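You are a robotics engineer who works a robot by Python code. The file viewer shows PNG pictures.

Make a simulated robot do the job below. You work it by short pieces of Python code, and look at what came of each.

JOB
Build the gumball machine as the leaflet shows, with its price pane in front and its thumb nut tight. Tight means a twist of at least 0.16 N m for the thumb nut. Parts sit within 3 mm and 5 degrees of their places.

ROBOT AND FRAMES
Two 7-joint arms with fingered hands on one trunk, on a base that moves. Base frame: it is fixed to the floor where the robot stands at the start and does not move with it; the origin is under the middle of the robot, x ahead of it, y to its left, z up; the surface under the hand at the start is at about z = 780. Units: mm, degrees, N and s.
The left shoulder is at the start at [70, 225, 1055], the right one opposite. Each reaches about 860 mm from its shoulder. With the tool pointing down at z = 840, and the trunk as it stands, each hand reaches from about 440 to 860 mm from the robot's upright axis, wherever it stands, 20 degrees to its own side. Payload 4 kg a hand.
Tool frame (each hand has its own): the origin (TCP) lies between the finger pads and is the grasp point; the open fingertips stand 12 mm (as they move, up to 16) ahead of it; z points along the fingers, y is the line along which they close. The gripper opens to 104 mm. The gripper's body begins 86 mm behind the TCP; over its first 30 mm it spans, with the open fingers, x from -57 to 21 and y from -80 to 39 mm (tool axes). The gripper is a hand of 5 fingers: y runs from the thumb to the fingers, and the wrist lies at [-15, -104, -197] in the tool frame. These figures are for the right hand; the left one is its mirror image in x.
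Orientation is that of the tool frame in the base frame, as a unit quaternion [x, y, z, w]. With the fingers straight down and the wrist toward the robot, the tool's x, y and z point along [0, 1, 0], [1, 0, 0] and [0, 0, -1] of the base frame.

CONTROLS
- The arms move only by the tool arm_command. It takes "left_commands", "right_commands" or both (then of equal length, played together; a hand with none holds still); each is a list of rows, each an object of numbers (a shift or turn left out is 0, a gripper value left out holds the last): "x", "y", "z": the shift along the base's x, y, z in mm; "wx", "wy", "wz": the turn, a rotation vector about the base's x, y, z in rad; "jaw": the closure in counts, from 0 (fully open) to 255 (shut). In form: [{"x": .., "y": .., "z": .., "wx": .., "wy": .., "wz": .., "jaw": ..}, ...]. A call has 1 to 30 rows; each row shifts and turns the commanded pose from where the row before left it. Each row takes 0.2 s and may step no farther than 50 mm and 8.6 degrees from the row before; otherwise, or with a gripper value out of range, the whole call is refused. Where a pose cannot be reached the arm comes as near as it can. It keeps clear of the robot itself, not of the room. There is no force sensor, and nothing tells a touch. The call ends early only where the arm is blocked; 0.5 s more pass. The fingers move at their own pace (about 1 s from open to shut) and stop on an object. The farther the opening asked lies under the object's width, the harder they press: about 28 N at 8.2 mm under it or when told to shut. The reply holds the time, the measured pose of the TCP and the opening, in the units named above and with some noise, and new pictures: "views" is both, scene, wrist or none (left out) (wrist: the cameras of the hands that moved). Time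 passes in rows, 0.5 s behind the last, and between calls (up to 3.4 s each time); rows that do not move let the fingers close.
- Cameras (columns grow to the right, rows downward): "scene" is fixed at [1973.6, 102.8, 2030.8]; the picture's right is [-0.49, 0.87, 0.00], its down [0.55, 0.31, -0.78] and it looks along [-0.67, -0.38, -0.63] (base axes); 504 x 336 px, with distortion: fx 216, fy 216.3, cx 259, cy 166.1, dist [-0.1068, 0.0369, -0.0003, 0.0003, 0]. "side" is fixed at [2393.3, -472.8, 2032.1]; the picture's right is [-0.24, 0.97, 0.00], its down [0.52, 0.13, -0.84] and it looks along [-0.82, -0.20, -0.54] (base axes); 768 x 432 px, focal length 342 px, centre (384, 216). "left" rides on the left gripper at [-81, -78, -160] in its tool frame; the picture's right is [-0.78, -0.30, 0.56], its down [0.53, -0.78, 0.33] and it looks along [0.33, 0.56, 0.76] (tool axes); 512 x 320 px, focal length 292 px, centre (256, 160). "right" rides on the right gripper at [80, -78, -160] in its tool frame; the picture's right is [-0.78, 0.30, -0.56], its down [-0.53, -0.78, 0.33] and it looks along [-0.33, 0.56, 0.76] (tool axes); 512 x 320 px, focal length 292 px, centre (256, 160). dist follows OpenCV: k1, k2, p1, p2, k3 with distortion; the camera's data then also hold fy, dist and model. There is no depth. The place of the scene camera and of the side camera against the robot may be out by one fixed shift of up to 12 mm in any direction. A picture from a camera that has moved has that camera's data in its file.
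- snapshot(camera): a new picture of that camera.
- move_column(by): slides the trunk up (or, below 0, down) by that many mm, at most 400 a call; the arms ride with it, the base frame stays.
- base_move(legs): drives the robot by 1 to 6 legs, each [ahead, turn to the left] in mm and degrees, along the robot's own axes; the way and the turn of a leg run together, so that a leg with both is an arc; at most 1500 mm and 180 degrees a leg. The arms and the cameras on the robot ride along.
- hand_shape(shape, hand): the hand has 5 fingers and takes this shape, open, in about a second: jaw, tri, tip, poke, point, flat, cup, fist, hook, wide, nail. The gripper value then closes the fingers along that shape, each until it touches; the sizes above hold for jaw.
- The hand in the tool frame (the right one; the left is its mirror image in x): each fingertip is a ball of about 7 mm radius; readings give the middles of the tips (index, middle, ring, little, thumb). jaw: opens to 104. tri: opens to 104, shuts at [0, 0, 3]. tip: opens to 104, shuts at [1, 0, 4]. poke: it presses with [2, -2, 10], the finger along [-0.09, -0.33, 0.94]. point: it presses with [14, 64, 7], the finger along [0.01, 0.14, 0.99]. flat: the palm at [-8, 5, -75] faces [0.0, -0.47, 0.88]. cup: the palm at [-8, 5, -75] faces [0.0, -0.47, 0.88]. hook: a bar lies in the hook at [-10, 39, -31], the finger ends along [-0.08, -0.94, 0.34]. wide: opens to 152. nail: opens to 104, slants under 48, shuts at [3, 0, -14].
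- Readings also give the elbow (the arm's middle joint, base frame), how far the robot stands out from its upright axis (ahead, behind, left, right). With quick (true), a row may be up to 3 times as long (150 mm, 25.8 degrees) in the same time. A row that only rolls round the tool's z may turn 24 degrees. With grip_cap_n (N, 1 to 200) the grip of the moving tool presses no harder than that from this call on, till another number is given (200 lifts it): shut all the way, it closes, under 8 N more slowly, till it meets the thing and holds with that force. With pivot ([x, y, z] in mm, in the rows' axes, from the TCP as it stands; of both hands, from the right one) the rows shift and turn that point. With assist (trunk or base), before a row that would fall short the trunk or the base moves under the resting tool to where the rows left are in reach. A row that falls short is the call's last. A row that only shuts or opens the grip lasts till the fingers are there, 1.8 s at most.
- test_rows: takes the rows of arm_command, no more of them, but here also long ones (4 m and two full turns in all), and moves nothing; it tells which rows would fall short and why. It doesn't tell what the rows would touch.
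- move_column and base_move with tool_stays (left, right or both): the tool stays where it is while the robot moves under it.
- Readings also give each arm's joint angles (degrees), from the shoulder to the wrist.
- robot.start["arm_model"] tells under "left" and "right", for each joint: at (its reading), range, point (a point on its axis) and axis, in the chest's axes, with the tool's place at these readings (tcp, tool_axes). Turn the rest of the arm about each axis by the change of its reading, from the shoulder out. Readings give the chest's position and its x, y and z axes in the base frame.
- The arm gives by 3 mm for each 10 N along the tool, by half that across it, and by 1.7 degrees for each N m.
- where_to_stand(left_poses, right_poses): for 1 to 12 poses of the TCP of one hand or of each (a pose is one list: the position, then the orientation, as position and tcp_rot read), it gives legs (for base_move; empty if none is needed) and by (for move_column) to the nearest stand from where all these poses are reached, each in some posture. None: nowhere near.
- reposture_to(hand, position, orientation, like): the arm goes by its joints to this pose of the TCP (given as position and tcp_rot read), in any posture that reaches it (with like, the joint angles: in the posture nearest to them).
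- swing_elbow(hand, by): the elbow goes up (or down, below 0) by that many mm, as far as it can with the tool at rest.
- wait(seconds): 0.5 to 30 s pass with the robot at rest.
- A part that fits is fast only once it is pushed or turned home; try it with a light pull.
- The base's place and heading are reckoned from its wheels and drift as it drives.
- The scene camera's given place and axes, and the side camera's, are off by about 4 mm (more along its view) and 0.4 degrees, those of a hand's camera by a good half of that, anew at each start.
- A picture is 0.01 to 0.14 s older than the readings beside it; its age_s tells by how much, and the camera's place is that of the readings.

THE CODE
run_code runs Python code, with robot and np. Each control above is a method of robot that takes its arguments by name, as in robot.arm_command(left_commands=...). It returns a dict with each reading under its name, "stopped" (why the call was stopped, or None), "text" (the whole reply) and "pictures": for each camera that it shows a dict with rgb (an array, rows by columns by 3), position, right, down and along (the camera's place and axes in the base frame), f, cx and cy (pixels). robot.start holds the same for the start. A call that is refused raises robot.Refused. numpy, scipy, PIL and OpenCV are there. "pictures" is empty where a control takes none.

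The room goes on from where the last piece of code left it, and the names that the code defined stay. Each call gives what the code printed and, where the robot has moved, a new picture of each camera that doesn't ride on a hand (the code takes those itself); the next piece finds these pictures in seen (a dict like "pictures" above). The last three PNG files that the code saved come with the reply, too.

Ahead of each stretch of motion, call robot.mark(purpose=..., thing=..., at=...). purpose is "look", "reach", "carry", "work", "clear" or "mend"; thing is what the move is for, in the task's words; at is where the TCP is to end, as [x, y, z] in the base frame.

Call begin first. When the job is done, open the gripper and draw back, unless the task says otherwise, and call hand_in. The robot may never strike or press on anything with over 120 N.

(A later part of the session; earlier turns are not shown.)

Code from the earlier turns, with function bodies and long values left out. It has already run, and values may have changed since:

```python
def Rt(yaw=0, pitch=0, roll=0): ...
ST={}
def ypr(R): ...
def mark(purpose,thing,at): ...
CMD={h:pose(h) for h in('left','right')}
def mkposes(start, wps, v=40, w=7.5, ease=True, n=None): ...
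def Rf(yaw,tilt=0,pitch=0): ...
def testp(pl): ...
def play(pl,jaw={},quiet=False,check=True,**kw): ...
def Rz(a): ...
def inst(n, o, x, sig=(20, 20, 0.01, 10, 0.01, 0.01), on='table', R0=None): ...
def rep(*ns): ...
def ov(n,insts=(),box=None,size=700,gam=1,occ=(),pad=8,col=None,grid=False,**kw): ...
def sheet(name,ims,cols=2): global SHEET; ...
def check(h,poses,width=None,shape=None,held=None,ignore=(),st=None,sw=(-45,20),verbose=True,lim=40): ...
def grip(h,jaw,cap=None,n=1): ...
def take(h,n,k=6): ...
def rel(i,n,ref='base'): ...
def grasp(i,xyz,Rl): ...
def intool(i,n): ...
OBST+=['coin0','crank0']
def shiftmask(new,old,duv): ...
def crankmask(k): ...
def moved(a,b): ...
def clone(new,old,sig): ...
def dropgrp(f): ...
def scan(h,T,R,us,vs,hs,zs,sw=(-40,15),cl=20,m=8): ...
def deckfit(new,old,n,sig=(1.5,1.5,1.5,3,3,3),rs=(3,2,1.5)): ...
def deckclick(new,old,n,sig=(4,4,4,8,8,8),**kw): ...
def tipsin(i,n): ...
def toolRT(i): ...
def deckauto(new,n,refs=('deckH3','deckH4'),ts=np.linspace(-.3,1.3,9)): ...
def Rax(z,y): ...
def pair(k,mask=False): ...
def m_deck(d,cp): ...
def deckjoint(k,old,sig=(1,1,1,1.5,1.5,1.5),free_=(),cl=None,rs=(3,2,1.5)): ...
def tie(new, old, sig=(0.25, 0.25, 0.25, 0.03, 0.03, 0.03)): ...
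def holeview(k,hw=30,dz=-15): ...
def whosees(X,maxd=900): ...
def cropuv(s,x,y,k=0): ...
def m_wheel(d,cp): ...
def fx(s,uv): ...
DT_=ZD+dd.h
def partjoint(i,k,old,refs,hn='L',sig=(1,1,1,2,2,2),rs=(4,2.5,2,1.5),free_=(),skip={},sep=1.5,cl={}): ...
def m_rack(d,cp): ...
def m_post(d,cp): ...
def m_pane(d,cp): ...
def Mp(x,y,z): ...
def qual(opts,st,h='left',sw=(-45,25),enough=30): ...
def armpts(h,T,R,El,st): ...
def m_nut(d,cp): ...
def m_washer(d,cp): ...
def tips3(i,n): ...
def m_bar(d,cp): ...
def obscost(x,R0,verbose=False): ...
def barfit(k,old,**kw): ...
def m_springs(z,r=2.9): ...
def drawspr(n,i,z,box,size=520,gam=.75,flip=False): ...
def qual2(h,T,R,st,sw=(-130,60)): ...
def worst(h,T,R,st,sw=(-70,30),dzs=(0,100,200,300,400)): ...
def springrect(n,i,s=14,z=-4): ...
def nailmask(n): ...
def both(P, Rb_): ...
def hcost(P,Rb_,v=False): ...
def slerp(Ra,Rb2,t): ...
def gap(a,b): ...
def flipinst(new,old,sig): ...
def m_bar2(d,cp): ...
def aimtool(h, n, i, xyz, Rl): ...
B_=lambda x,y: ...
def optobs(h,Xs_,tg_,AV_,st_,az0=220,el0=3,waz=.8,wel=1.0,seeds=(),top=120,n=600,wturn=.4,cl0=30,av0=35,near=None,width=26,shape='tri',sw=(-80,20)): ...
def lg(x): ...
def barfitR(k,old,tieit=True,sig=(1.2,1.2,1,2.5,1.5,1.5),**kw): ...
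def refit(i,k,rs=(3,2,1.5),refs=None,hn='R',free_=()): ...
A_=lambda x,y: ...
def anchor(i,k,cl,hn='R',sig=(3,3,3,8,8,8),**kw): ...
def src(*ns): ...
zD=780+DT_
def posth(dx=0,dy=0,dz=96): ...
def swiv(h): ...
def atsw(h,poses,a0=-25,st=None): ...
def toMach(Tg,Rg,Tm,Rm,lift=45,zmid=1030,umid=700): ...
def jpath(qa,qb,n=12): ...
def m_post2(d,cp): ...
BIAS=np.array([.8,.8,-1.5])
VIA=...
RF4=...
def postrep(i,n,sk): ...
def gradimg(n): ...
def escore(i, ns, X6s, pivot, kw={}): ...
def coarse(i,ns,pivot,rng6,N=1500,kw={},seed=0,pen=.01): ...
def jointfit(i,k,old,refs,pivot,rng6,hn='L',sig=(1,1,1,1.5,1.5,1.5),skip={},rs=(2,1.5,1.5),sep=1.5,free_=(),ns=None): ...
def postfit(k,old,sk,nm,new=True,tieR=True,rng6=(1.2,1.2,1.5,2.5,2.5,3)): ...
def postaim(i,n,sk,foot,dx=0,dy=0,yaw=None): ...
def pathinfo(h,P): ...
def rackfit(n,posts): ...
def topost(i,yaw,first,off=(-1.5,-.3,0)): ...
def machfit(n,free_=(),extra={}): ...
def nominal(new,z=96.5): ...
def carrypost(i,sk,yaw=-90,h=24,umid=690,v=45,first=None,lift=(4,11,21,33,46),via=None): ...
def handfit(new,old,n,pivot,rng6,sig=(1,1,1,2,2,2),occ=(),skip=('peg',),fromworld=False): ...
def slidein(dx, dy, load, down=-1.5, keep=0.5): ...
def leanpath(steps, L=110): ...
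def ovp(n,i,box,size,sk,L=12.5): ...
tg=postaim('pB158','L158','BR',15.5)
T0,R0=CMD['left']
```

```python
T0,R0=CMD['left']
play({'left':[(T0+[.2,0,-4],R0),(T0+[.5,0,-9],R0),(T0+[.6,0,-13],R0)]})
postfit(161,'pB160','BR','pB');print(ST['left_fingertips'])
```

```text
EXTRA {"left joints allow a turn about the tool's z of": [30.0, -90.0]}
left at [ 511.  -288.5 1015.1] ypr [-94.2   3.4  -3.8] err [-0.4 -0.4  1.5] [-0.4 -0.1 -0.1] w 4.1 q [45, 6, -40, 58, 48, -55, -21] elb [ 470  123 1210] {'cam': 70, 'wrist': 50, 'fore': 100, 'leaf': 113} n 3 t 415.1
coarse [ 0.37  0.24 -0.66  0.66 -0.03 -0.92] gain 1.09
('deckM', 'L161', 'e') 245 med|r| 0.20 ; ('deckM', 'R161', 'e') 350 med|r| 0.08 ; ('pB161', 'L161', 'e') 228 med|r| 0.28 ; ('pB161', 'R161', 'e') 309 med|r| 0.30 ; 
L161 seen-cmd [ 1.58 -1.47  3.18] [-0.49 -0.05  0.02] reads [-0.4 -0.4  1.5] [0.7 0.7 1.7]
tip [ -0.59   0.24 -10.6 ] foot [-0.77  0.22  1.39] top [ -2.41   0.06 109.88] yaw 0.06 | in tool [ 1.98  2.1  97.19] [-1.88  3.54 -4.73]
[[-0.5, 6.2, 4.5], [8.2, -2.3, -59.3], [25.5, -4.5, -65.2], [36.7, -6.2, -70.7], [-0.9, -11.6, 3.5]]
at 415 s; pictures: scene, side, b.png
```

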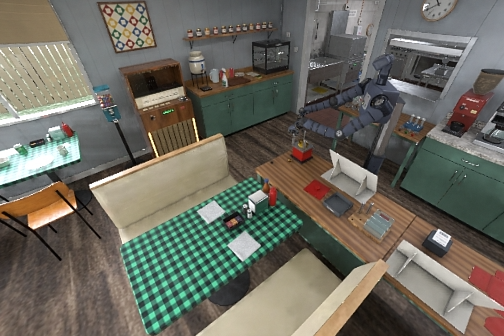

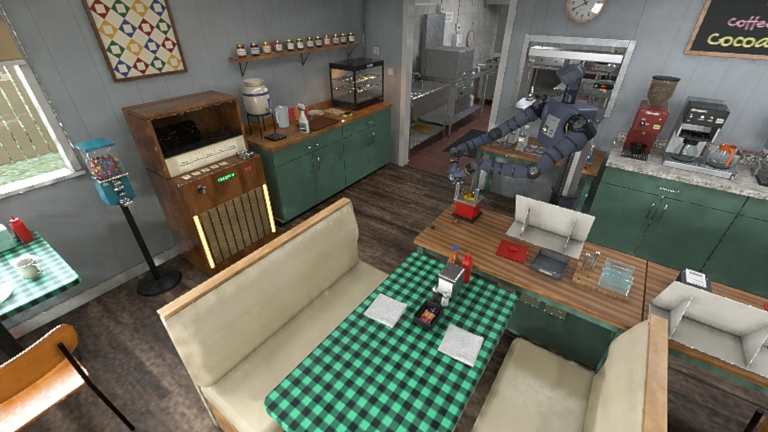

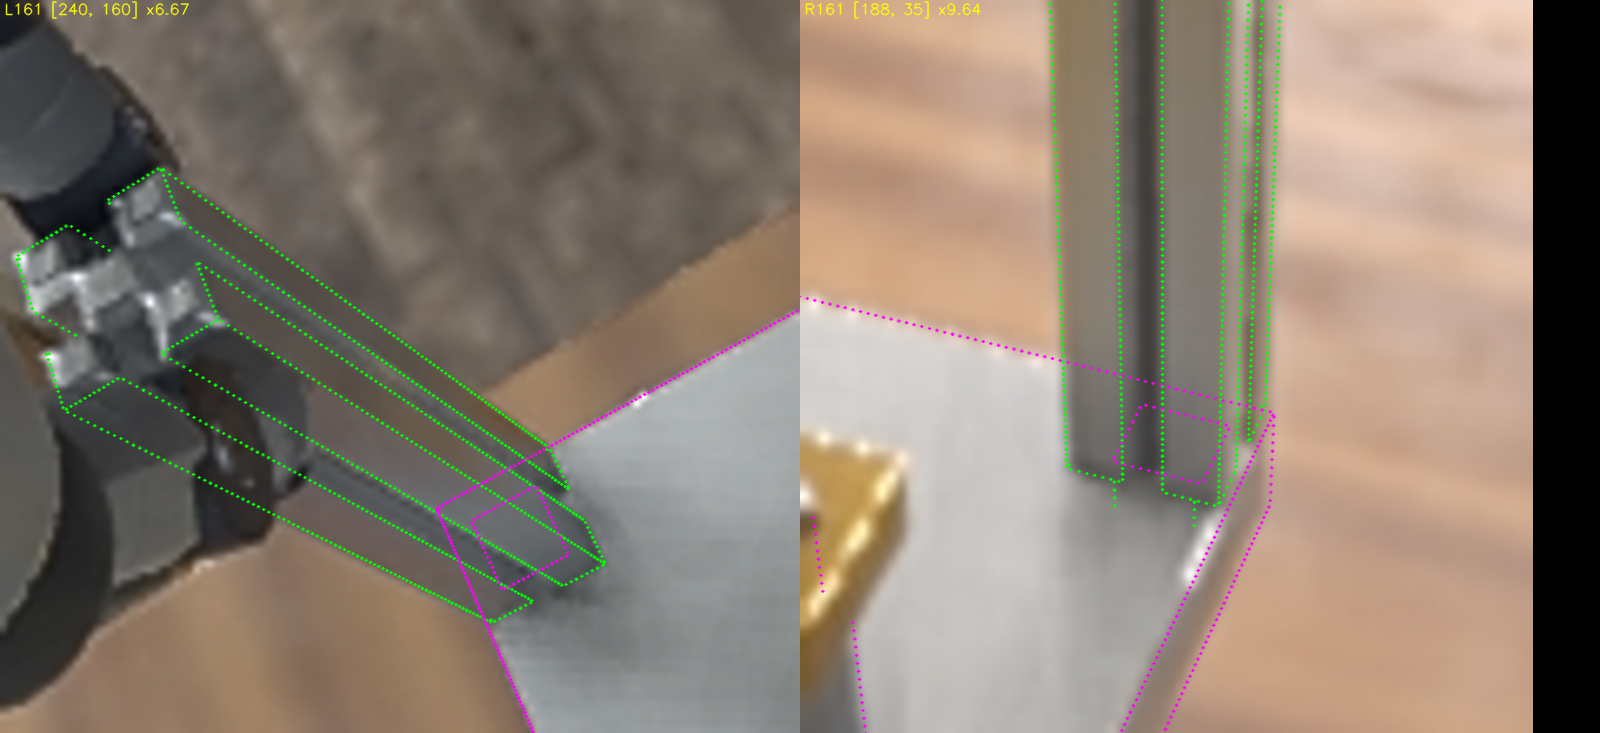

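```python
inst('PBR','post',[66.2-.4,-66.2+.1,DT_,0,0,0],(.4,.4,.3,1.5,.7,.7),on='base');OBST.append('PBR')
def topost(i,R_l,first,off=(-1.2,1,1),mid=None):
    Tg,Rg=grasp(i,np.array([0,0,96.])+BIAS,R_l);Tg=Tg+off;T0,R0=CMD['left']
    wps=first(T0,R0)+(mid or [(np.array([690,150,1020.]),slerp(R0,Rg,.45)),(np.array([(690+Tg[0])/2+15,410,975.]),slerp(R0,Rg,.9))])+[(Tg+[3,-10,45],Rg),(Tg+[0,0,20],Rg)]
    P=[(T0+[0,0,8],R0)]+mkposes((T0+[0,0,8],R0),wps,v=45,w=7)+[(Tg+[0,0,9],Rg),(Tg+[0,0,2.5],Rg),(Tg,Rg)]
    check('left',P[:8],width=42,shape='tip',sw=(-60,-30),lim=35);check('left',P[8:],width=42,shape='tip',sw=(-30,0),lim=45);pathinfo('left',P);return P
P=topost('postNR',Rf(0,-6),lambda T0,R0:[(T0+[5,0,32],R0),(T0+[85,70,42],Rz(8)@R0),(T0+[135,220,35],Rz(22)@R0)])
```

```text
check 8 {'hand-PBR': (11, 0, 11)}
check 18 {'hand-postNL': (21, 17, 12), 'hand-postNR': (10, 17, 24), 'arm-leaf': (23, 17, ''), 'hand-leaf': (39, 17, 0)}
end q [-48.  23.  45.  86.  60. -30.  -4.] min margin 15 max q2 55 elb [ 249.  546. 1220.] leaf 30 n 26
at 415 s; pictures: none, as the robot has not moved
```

```python
mark('clear','post',CMD['left'][0]+[0,0,32]);grip('left',152)
mark('reach','post',P[-1][0]);play({'left':P});print('swivel',swiv('left'))
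pair(162);tie('R162','R161')
rackfit('L162',['postNR','postNL']);print(intool('postNR','L162'));tips3('postNR','L162')
RF4['PBR']=dict(skip=('peg',),sep=1.5)
machfit('R162',('p_PBL','p_PBR'));rep('p_PBL','p_PBR')
sheet('a.png',[ov('L162',['postNR','rack'],(215,150,365,280),800,gam=.8),ov('R162',['PBL','PBR'],(0,0,260,220),800,gam=.8)],2)
```

```text
left w 41.3 [[0.7, 28.6, 4.6], [9.0, -4.6, -47.0], [25.2, -7.4, -55.4], [36.6, -7.5, -61.5], [0.6, -29.5, 2.2]] t 416.8 None {}
EXTRA {"left joints allow a turn about the tool's z of": [0.0, -220.0]}
left at [634.3 518.5 895.2] ypr [-0.3  0.3 -6. ] err [-0.2 -1.3  1. ] [ 0.1 -0.2  0.2] w 41.2 q [-50, 25, 43, 86, 60, -28, 0] elb [ 253  552 1231] {'cam': 647, 'wrist': 728, 'fore': 717, 'leaf': 39} n 26 t 422.7
swivel -6
('postNR', 'L162', 'e') 284 med|r| 0.36 ; ('postNL', 'L162', 'e') 226 med|r| 0.22 ; ('rack', 'L162', 'e') 199 med|r| 0.18 ; 
L162 seen-cmd [ 1.4  -0.61 -0.88] [ 0.2  -0.07  0.05] reads [-0.2 -1.3  1. ] [0.8 0.2 0.1]
(array([ 0.99,  1.19, 94.62]), array([ 0.05,  0.07, -5.8 ]))
tips in part [[29.8, 0.2, 91.0], [-3.7, 14.9, 140.5], [-28.5, 1.5, 92.3]]
p_PBL [ 66.41  66.07 138.04  -0.12   0.06   0.09] +- [0.31 0.3  0.3  0.77 0.5  0.54]
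p_PBR [ 65.81 -66.   138.04   3.13  -0.     0.11] +- [0.38 0.19 0.3  0.6  0.21 0.64]
at 423 s; pictures: scene, side, a.png
```

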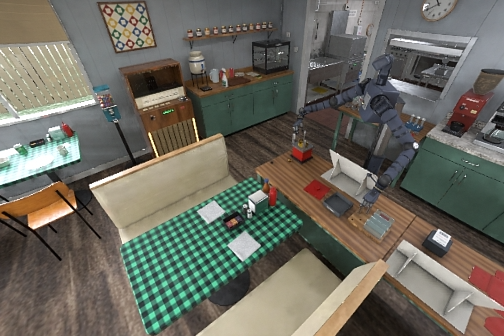

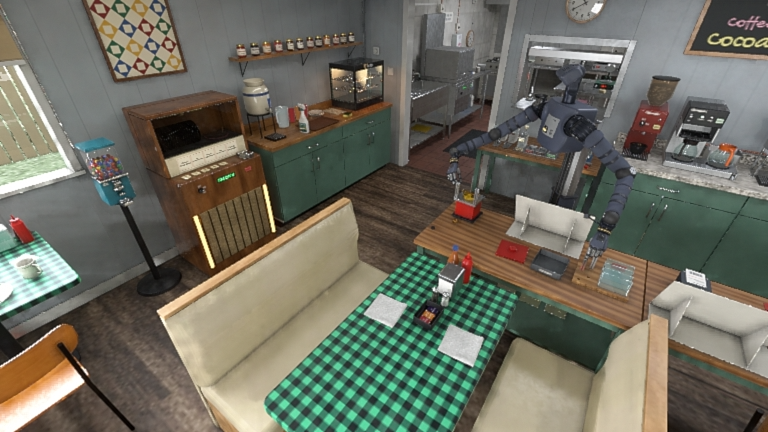

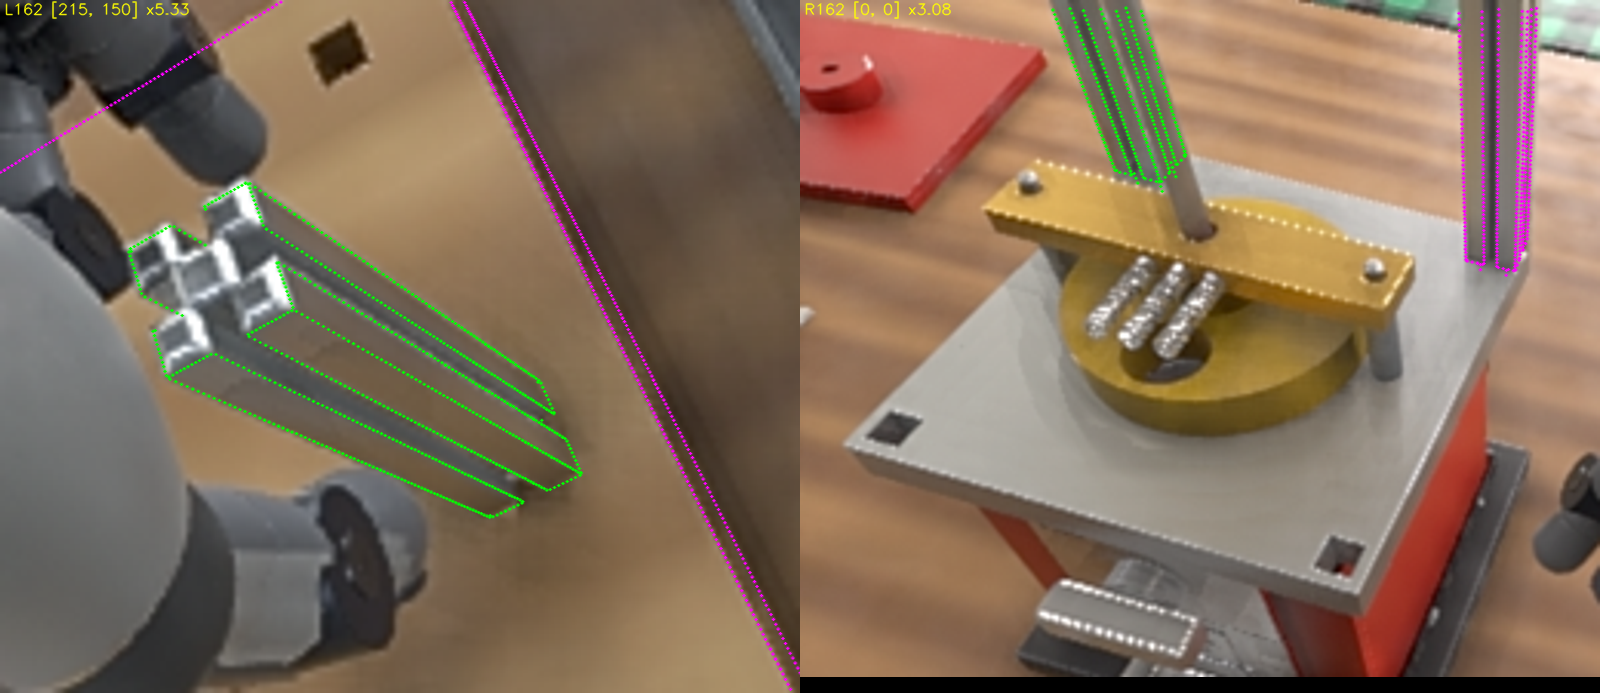

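```python
grip('left',226,cap=200)
take('left','L163');rackfit('L163',['postNL'])
handfit('pC163','postNR','L163',(0,0,-5),(.6,.6,.3,3.5,3.5,4),skip=('peg','b'),fromworld=True);print(rel('pC163','L163','postNR'))
sheet('a.png',[ov('L163',['pC163','rack'],(215,150,365,280),800,gam=.8)],2)
```

```text
left w 11.8 [[-0.9, 9.9, 3.3], [9.0, -2.7, -51.1], [25.1, -7.5, -59.6], [34.9, -7.5, -66.0], [-1.0, -13.9, 2.7]] t 424.0 None {}
('postNL', 'L163', 'e') 231 med|r| 0.22 ; ('rack', 'L163', 'e') 199 med|r| 0.11 ; 
L163 seen-cmd [ 1.49 -0.36 -0.84] [ 0.14 -0.07  0.06] reads [ 0.  -1.2  1.2] [1.  0.3 0.3]
coarse [-0.31  0.62  0.1   0.03 -2.08 -1.97] gain 1.44
('pC163', 'L163', 'e') 188 med|r| 0.22 ; 
TCP in part [ 5.63  1.46 94.59] [ 2.65 -2.31 -6.13]
tips in part [[15.4, 0.7, 91.0], [4.3, 15.8, 144.5], [-8.3, -0.5, 92.6]]
(array([-0.68,  0.67, -0.08]), array([-2.6 , -2.36,  0.38]))
at 424 s; pictures: scene, side, a.png
```

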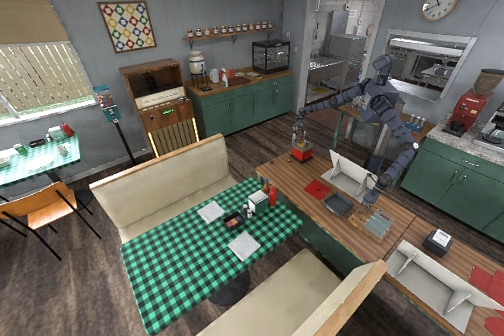

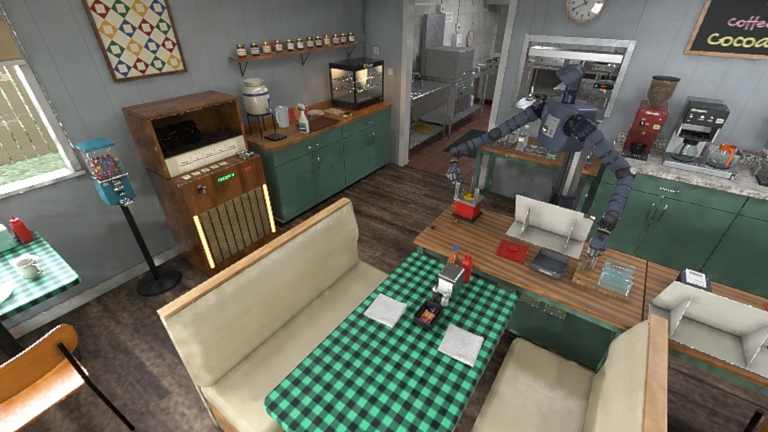

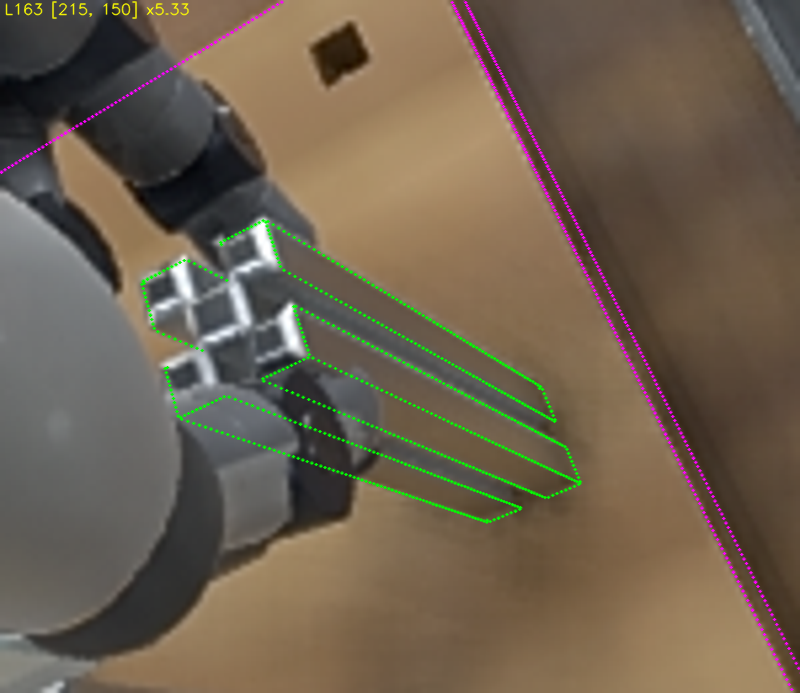

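```python
OBST.remove('postNR');mark('carry','post',Mp(-66.2,66.2,zD+96))
T0,R0=CMD['left'];play({'left':[(T0+[2,0,3],R0),(T0+[2.5,0,8],R0)]})
take('left','L164');handfit('pC164','pC163','L164',(0,0,93),(4,1.5,4,2,4,4));print(ST['left_fingertips'])
sheet('a.png',[ov('L164',['pC164','rack'],(215,150,365,280),800,gam=.8)],2)
```

```text
EXTRA {"left joints allow a turn about the tool's z of": [10.0, -220.0]}
left at [636.9 518.6 902.9] ypr [-0.2  0.2 -6.1] err [-0.1 -1.1  0.7] [ 0.  -0.1  0.2] w 12.0 q [-51, 25, 44, 88, 59, -29, 1] elb [ 252  553 1237] {'cam': 648, 'wrist': 729, 'fore': 718, 'leaf': 45} n 2 t 424.9
coarse [ 1.01 -0.41  0.51  0.29  1.31 -0.11] gain 1.08
('pC164', 'L164', 'e') 209 med|r| 0.22 ; 
TCP in part [ 4.41  1.79 94.33] [ 3.92 -0.88 -6.27]
tips in part [[14.1, 1.2, 89.8], [1.2, 16.6, 148.5], [-10.5, 0.7, 90.5]]
[[-0.8, 9.7, 4.5], [9.0, -3.0, -55.4], [24.8, -5.8, -61.7], [35.7, -7.2, -67.6], [0.4, -14.9, 4.0]]
at 425 s; pictures: scene, side, a.png
```

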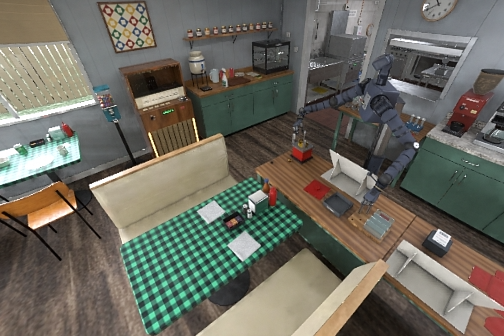

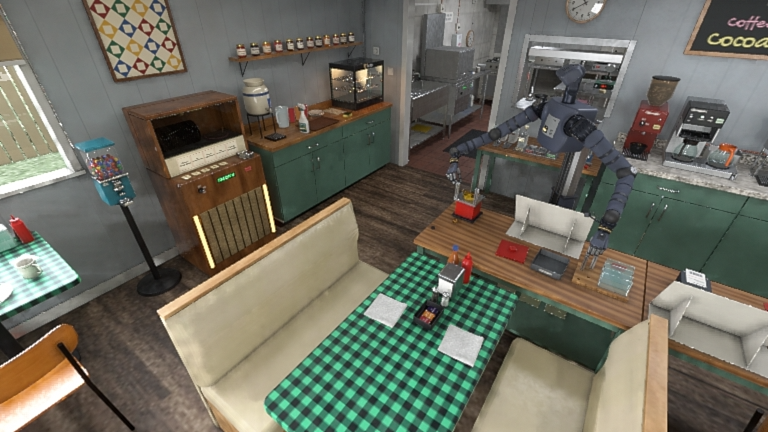

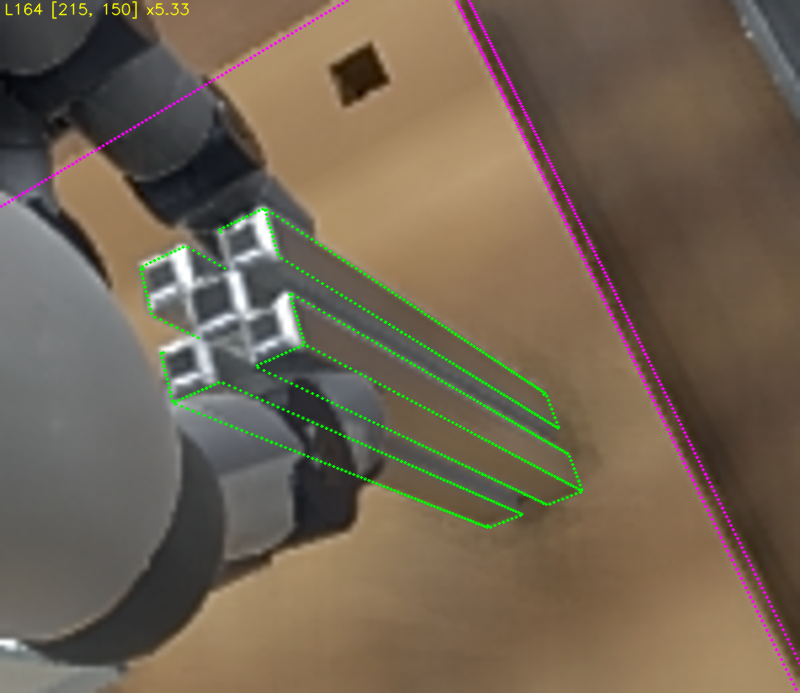

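```python
def nominal(new,z=96.5,roll=0,x=1.5,y=1.0):
    Rl=Rt(0,2.5,roll);Ri=Rl.T;inst(new,'post',[*(-Ri@np.array([x,y,z])),0,0,0],(1,1,1,3,3,3),on='tool',R0=Ri)
nominal('pC0',95.5,-6.2)
VIA['FR']=lambda Tm,R0,Rm:[(Tm+[130,255,22],slerp(R0,Rm,.85)),(Tm+[10,165,16],Rm),(Tm+[-8,70,14],Rm),(Tm+[-2,12,9],Rm)]
P=carrypost('pC0','FR',lift=(6,16,28,42),umid=660,first=[(np.array([670,400,1012.]),Rt(-12,0,-6))]);print(testp({'left':P}))
for T,R in P[-10:]: print(T.round(),ypr(R).round())
```

```text
check 24 {'held-postNL': (32, 0, ''), 'held-deckM': (12, 23, ''), 'hand-base': (22, 21, 22), 'held-wheelM': (20, 23, ''), 'held-bodyM': (26, 23, '')}
end q [ 33.  -2. -37.  78.  28. -67.  -4.] min margin 15 max q2 46 elb [ 398.  131. 1162.] leaf 41 n 27
to right hand 44
True
[ 547.    4. 1059.] [-73.   2.  -7.]
[ 514.  -25. 1060.] [-78.   2.  -6.]
[ 479.  -51. 1059.] [-82.   2.  -6.]
[ 441.  -72. 1057.] [-85.   2.  -6.]
[ 406.  -97. 1055.] [-89.   2.  -6.]
[ 386. -135. 1053.] [-92.   2.  -6.]
[ 376. -178. 1053.] [-92.   2.  -6.]
[ 374. -221. 1051.] [-92.   2.  -6.]
[ 378. -264. 1048.] [-92.   2.  -6.]
[ 381. -283. 1038.] [-92.   2.  -6.]
at 425 s; pictures: scene, side
```

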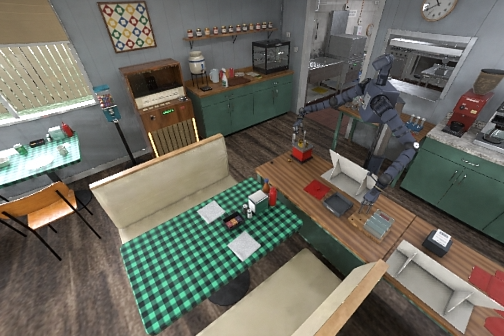

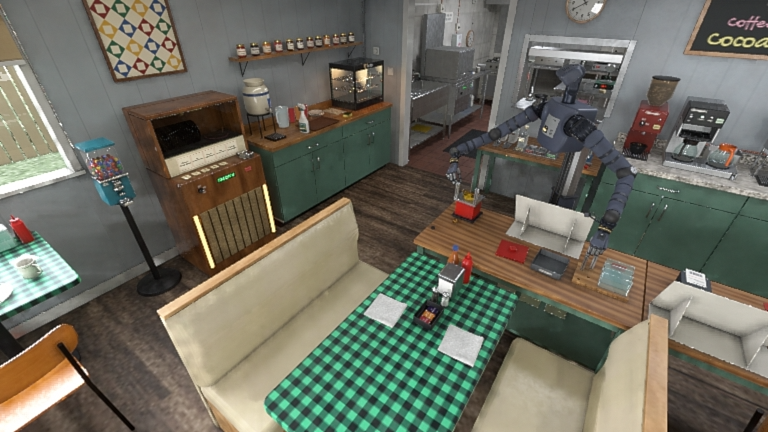

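```python
mark('carry','post',P[-1][0]-[0,0,24]);play({'left':P});print('swivel',swiv('left'))
postfit(165,'pC0','FR','pC',rng6=(3.5,2.5,2,5,5,5));print(ST['left_fingertips'])
sheet('a.png',[ov('L165',['pC165','deckM','barM'],(0,0,512,320),900,gam=.8),ov('R165',['pC165','deckM','barM'],(0,0,512,320),900,gam=.8)],2)
```

```text
EXTRA {"left joints allow a turn about the tool's z of": [70.0, -60.0]}
left at [ 382.5 -282.5 1039.3] ypr [-92.3   2.4  -6.1] err [1.1 0.2 1.6] [ 0.1 -0.1 -0.1] w 10.3 q [39, 4, -48, 78, 35, -62, 4] elb [ 438  135 1180] {'cam': 120, 'wrist': 30, 'fore': 95, 'leaf': 91} n 27 t 431.0
swivel -54
coarse [ 0.13  1.9  -1.04 -1.91 -0.26 -0.83] gain 1.17
('deckM', 'L165', 'e') 104 med|r| 0.11 ; ('deckM', 'R165', 'e') 306 med|r| 0.17 ; ('pC165', 'L165', 'e') 244 med|r| 0.25 ; ('pC165', 'R165', 'e') 568 med|r| 0.34 ; 
L165 seen-cmd [ 2.33 -0.6   2.03] [ 0.1  -0.24  0.07] reads [1.1 0.2 1.6] [1.9 0.3 1.5]
tip [ 0.32  0.77 12.78] foot [ 0.76  0.78 24.77] top [  4.69   0.85 133.2 ] yaw -2.51 | in tool [ 1.43 -1.41 96.77] [ 2.48  2.36 -3.89]
[[-0.7, 11.0, 5.4], [7.9, -3.9, -48.0], [24.7, -7.4, -57.5], [37.0, -8.0, -62.3], [0.3, -16.9, 3.3]]
at 431 s; pictures: scene, side, b.png, a.png
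```

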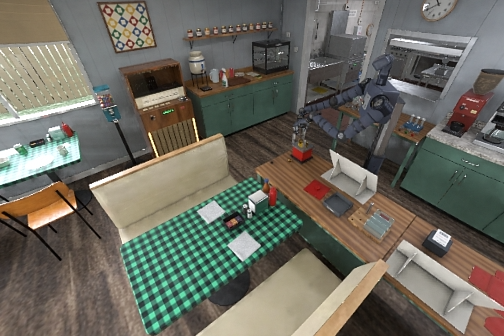

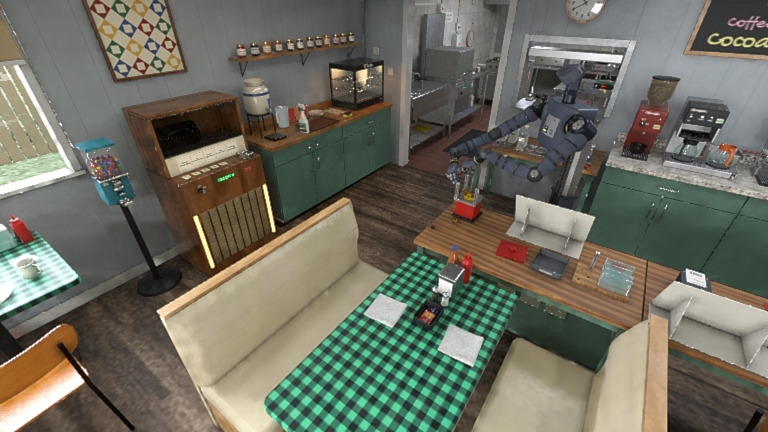

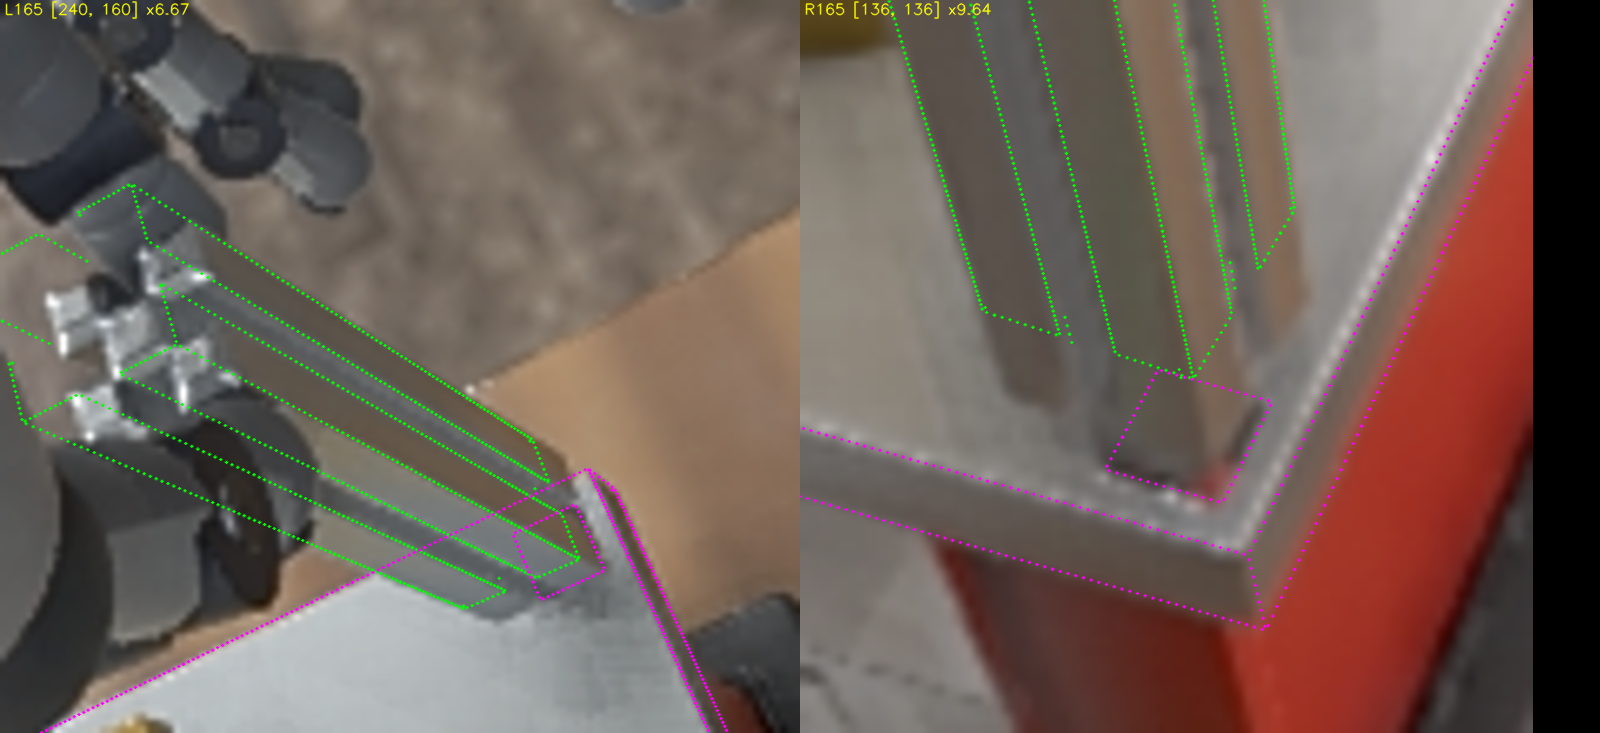

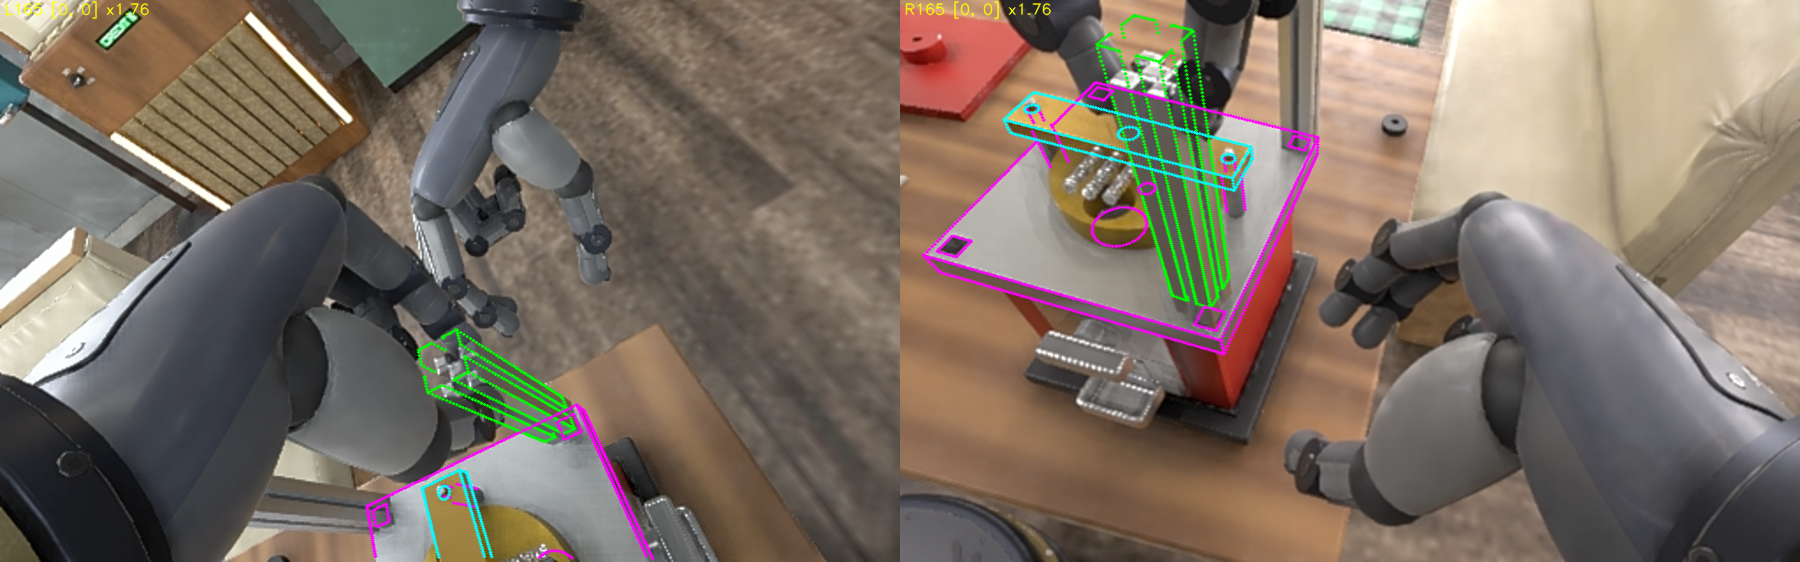

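```python
T_,R_=toolRT('pC165');inst('pCx','post',[*(T_+R_@[0,0,-11.5]),0,0,0],(1,1,1,2,2,2),on='tool',R0=R_)
postfit(165,'pCx','FR','pC',new=False,rng6=(1.2,1.2,3,1.5,1.5,3));tips3('pC165','L165')
sheet('c.png',[ovp('R165','pC165',(158,160,194,196),700,'FR'),ov('R165',['pC165'],(100,10,190,100),700,gam=.7)],2)
```

```text
coarse [ 0.22  0.22  0.4  -0.19 -0.11 -0.02] gain 1.02
('deckM', 'L165', 'e') 95 med|r| 0.11 ; ('deckM', 'R165', 'e') 298 med|r| 0.17 ; ('pC165', 'L165', 'e') 255 med|r| 0.23 ; ('pC165', 'R165', 'e') 540 med|r| 0.30 ; 
L165 seen-cmd [ 2.39 -0.67  2.19] [ 0.11 -0.19  0.09] reads [1.1 0.2 1.6] [1.9 0.3 1.5]
tip [-0.38  0.67  2.09] foot [ 0.1   0.7  14.08] top [  4.43   0.93 122.5 ] yaw -2.61 | in tool [  1.6   -1.46 107.63] [ 2.61  2.27 -3.72]
tips in part [[12.8, -2.0, 102.7], [-4.7, 9.3, 154.8], [-15.1, -2.1, 103.7]]
at 431 s; pictures: b.png, c.png
```

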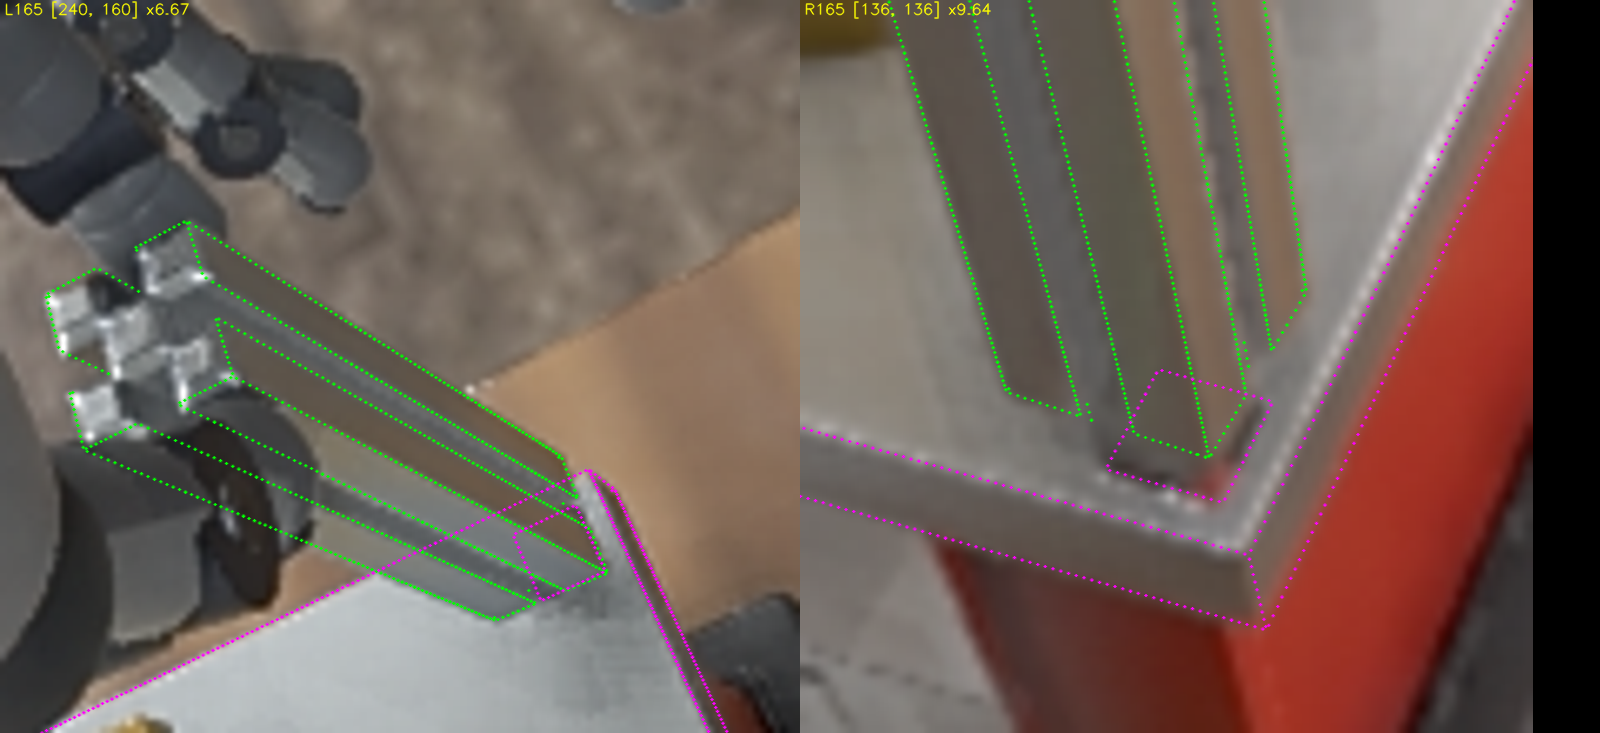

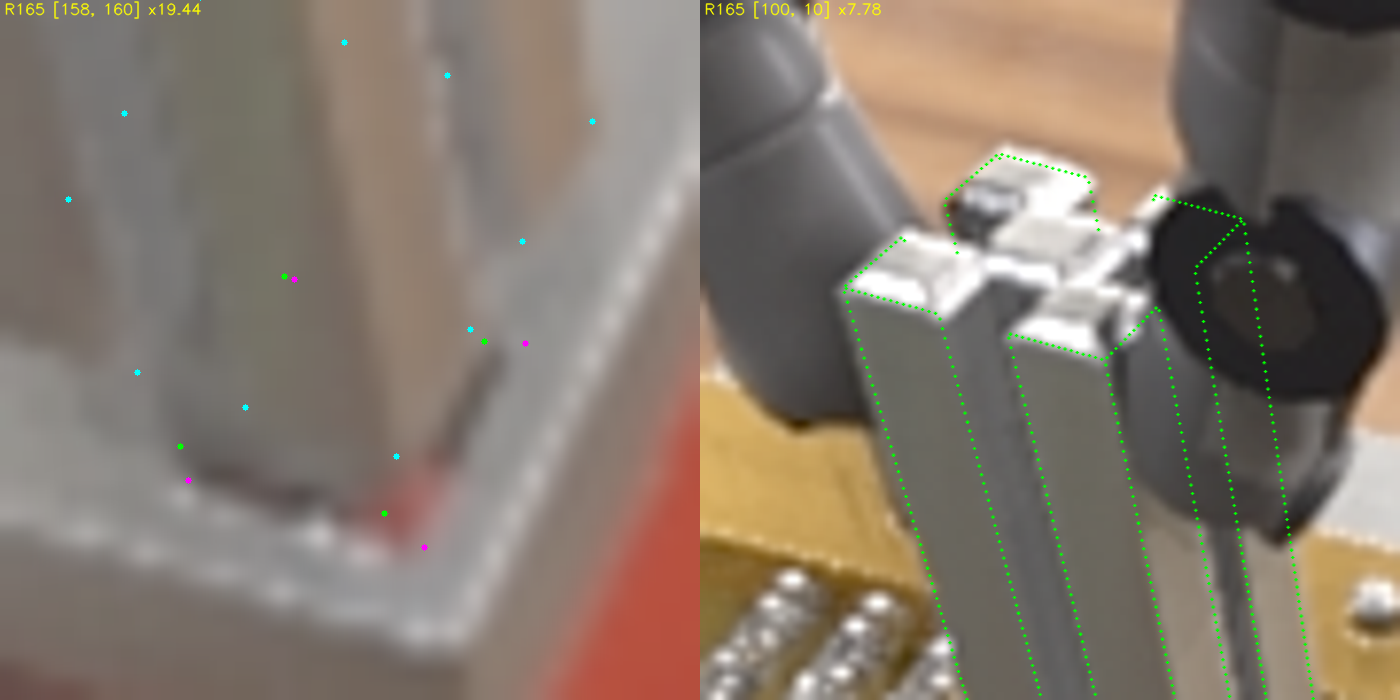

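```python
P=leanpath([(0,-.5,-.5,-.6,0,1.8),(0,-.8,-2,-1.2,0,2.6),(0,-.8,-5,-1.6,0,2.6)],L=120)
play({'left':P})
postfit(166,'pC165','FR','pC',rng6=(1.2,1.2,5,2.5,2.5,3));tips3('pC166','L166')
```

```text
EXTRA {"left joints allow a turn about the tool's z of": [80.0, -50.0]}
left at [ 378.7 -283.9 1033.5] ypr [-89.7   2.5  -4.7] err [ 0.7 -0.4  0.9] [-0.   0.1 -0.1] w 10.2 q [38, 4, -49, 79, 30, -62, 8] elb [ 432  137 1175] {'cam': 118, 'wrist': 30, 'fore': 93, 'leaf': 89} n 3 t 432.0
coarse [ 0.12 -0.19  5.31 -2.08  0.59 -0.07] gain 1.46
('deckM', 'L166', 'e') 82 med|r| 0.08 ; ('deckM', 'R166', 'e') 275 med|r| 0.19 ; ('pC166', 'L166', 'e') 279 med|r| 0.22 ; ('pC166', 'R166', 'e') 539 med|r| 0.31 ; 
L166 seen-cmd [ 1.68 -1.16  1.41] [0.03 0.06 0.14] reads [ 0.7 -0.4  0.9] [ 2.1 -1.   0.1]
tip [-5.85  0.08  2.06] foot [-5.2   0.07 14.05] top [  0.61  -0.1  122.39] yaw 0.09 | in tool [  1.94  -1.42 101.89] [ 2.44  2.71 -1.59]
tips in part [[13.2, -1.8, 97.0], [-4.6, 7.5, 149.4], [-14.8, -1.9, 97.8]]
at 432 s; pictures: scene, side, b.png
```

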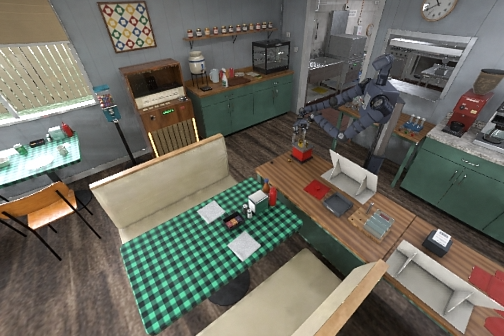

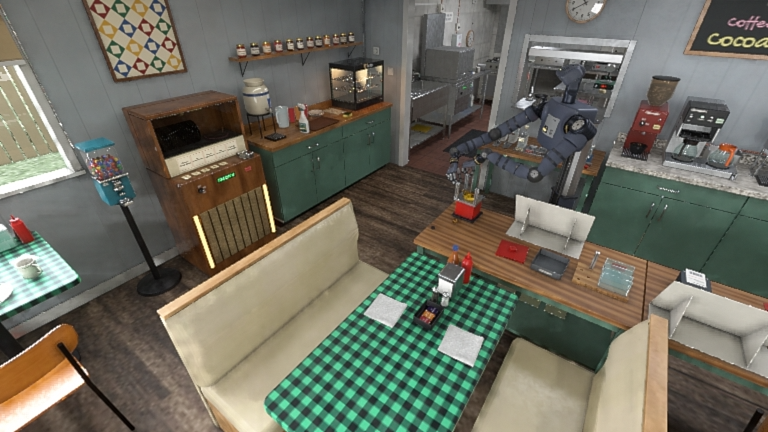

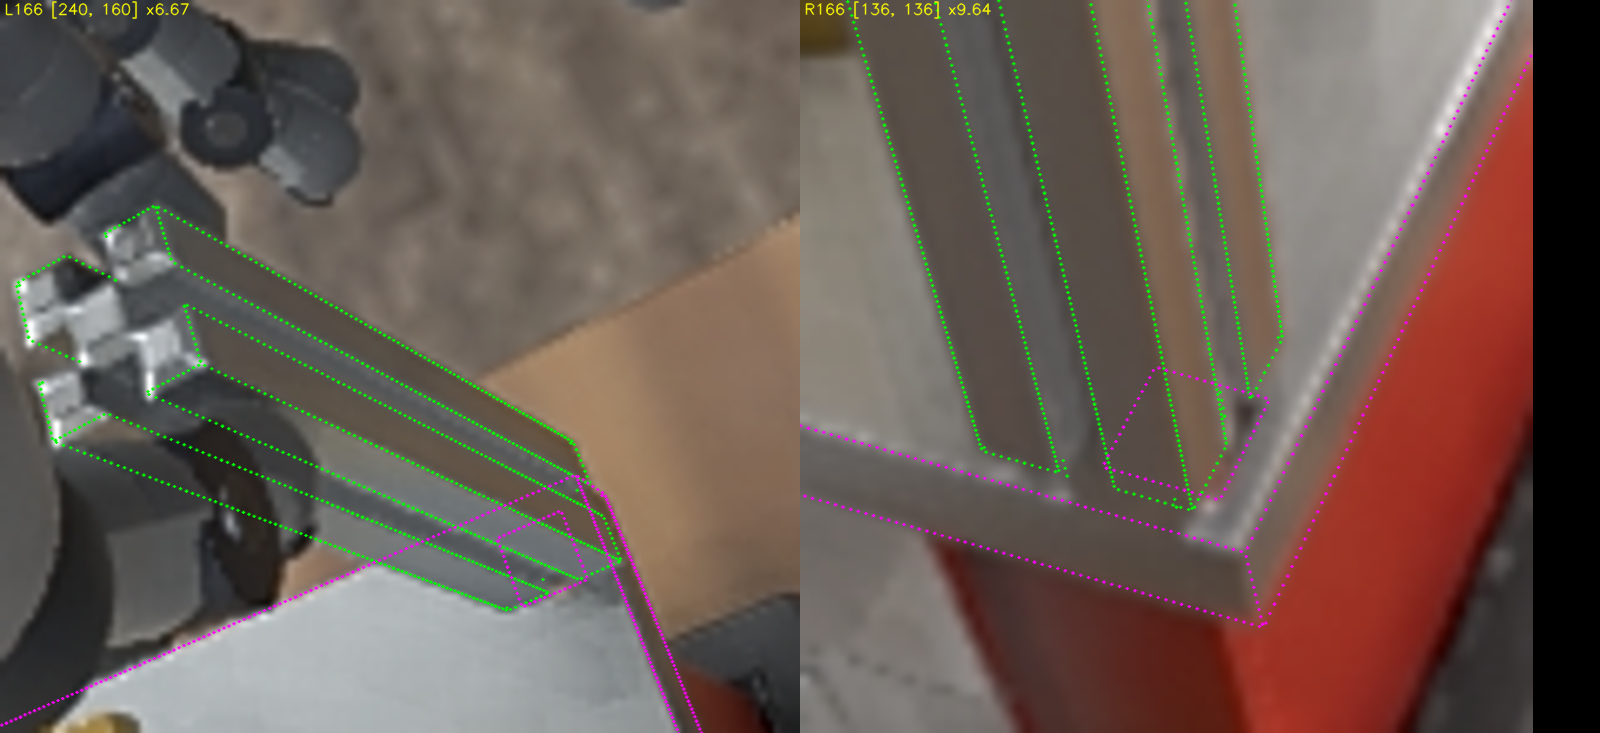

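```python
grip('left',255,cap=14)
postfit(167,'pC166','FR','pC',rng6=(3,1.5,2,2.5,2.5,3));tips3('pC167','L167')
```

```text
left w 11.0 [[-1.3, 10.7, 3.9], [6.9, -3.7, -52.1], [25.5, -7.7, -60.1], [36.1, -7.5, -66.1], [-0.2, -15.2, 2.6]] t 432.7 None {}
coarse [ 0.9   0.14 -0.29 -0.11  0.12  0.99] gain 1.20
('deckM', 'L167', 'e') 86 med|r| 0.08 ; ('deckM', 'R167', 'e') 278 med|r| 0.19 ; ('pC167', 'L167', 'e') 267 med|r| 0.24 ; ('pC167', 'R167', 'e') 533 med|r| 0.31 ; 
L167 seen-cmd [ 1.92 -1.12  1.2 ] [0.09 0.06 0.15] reads [ 1.1 -0.5  0.5] [ 2.5 -1.1 -0.3]
tip [-5.9  -0.01  2.27] foot [-5.24 -0.08 14.25] top [  0.69  -0.76 122.59] yaw 1.57 | in tool [  1.24  -1.25 101.5 ] [ 0.95  2.93 -1.53]
tips in part [[12.1, -2.5, 98.2], [-5.2, 6.9, 153.1], [-13.8, -1.8, 98.1]]
at 433 s; pictures: scene, side, b.png
```

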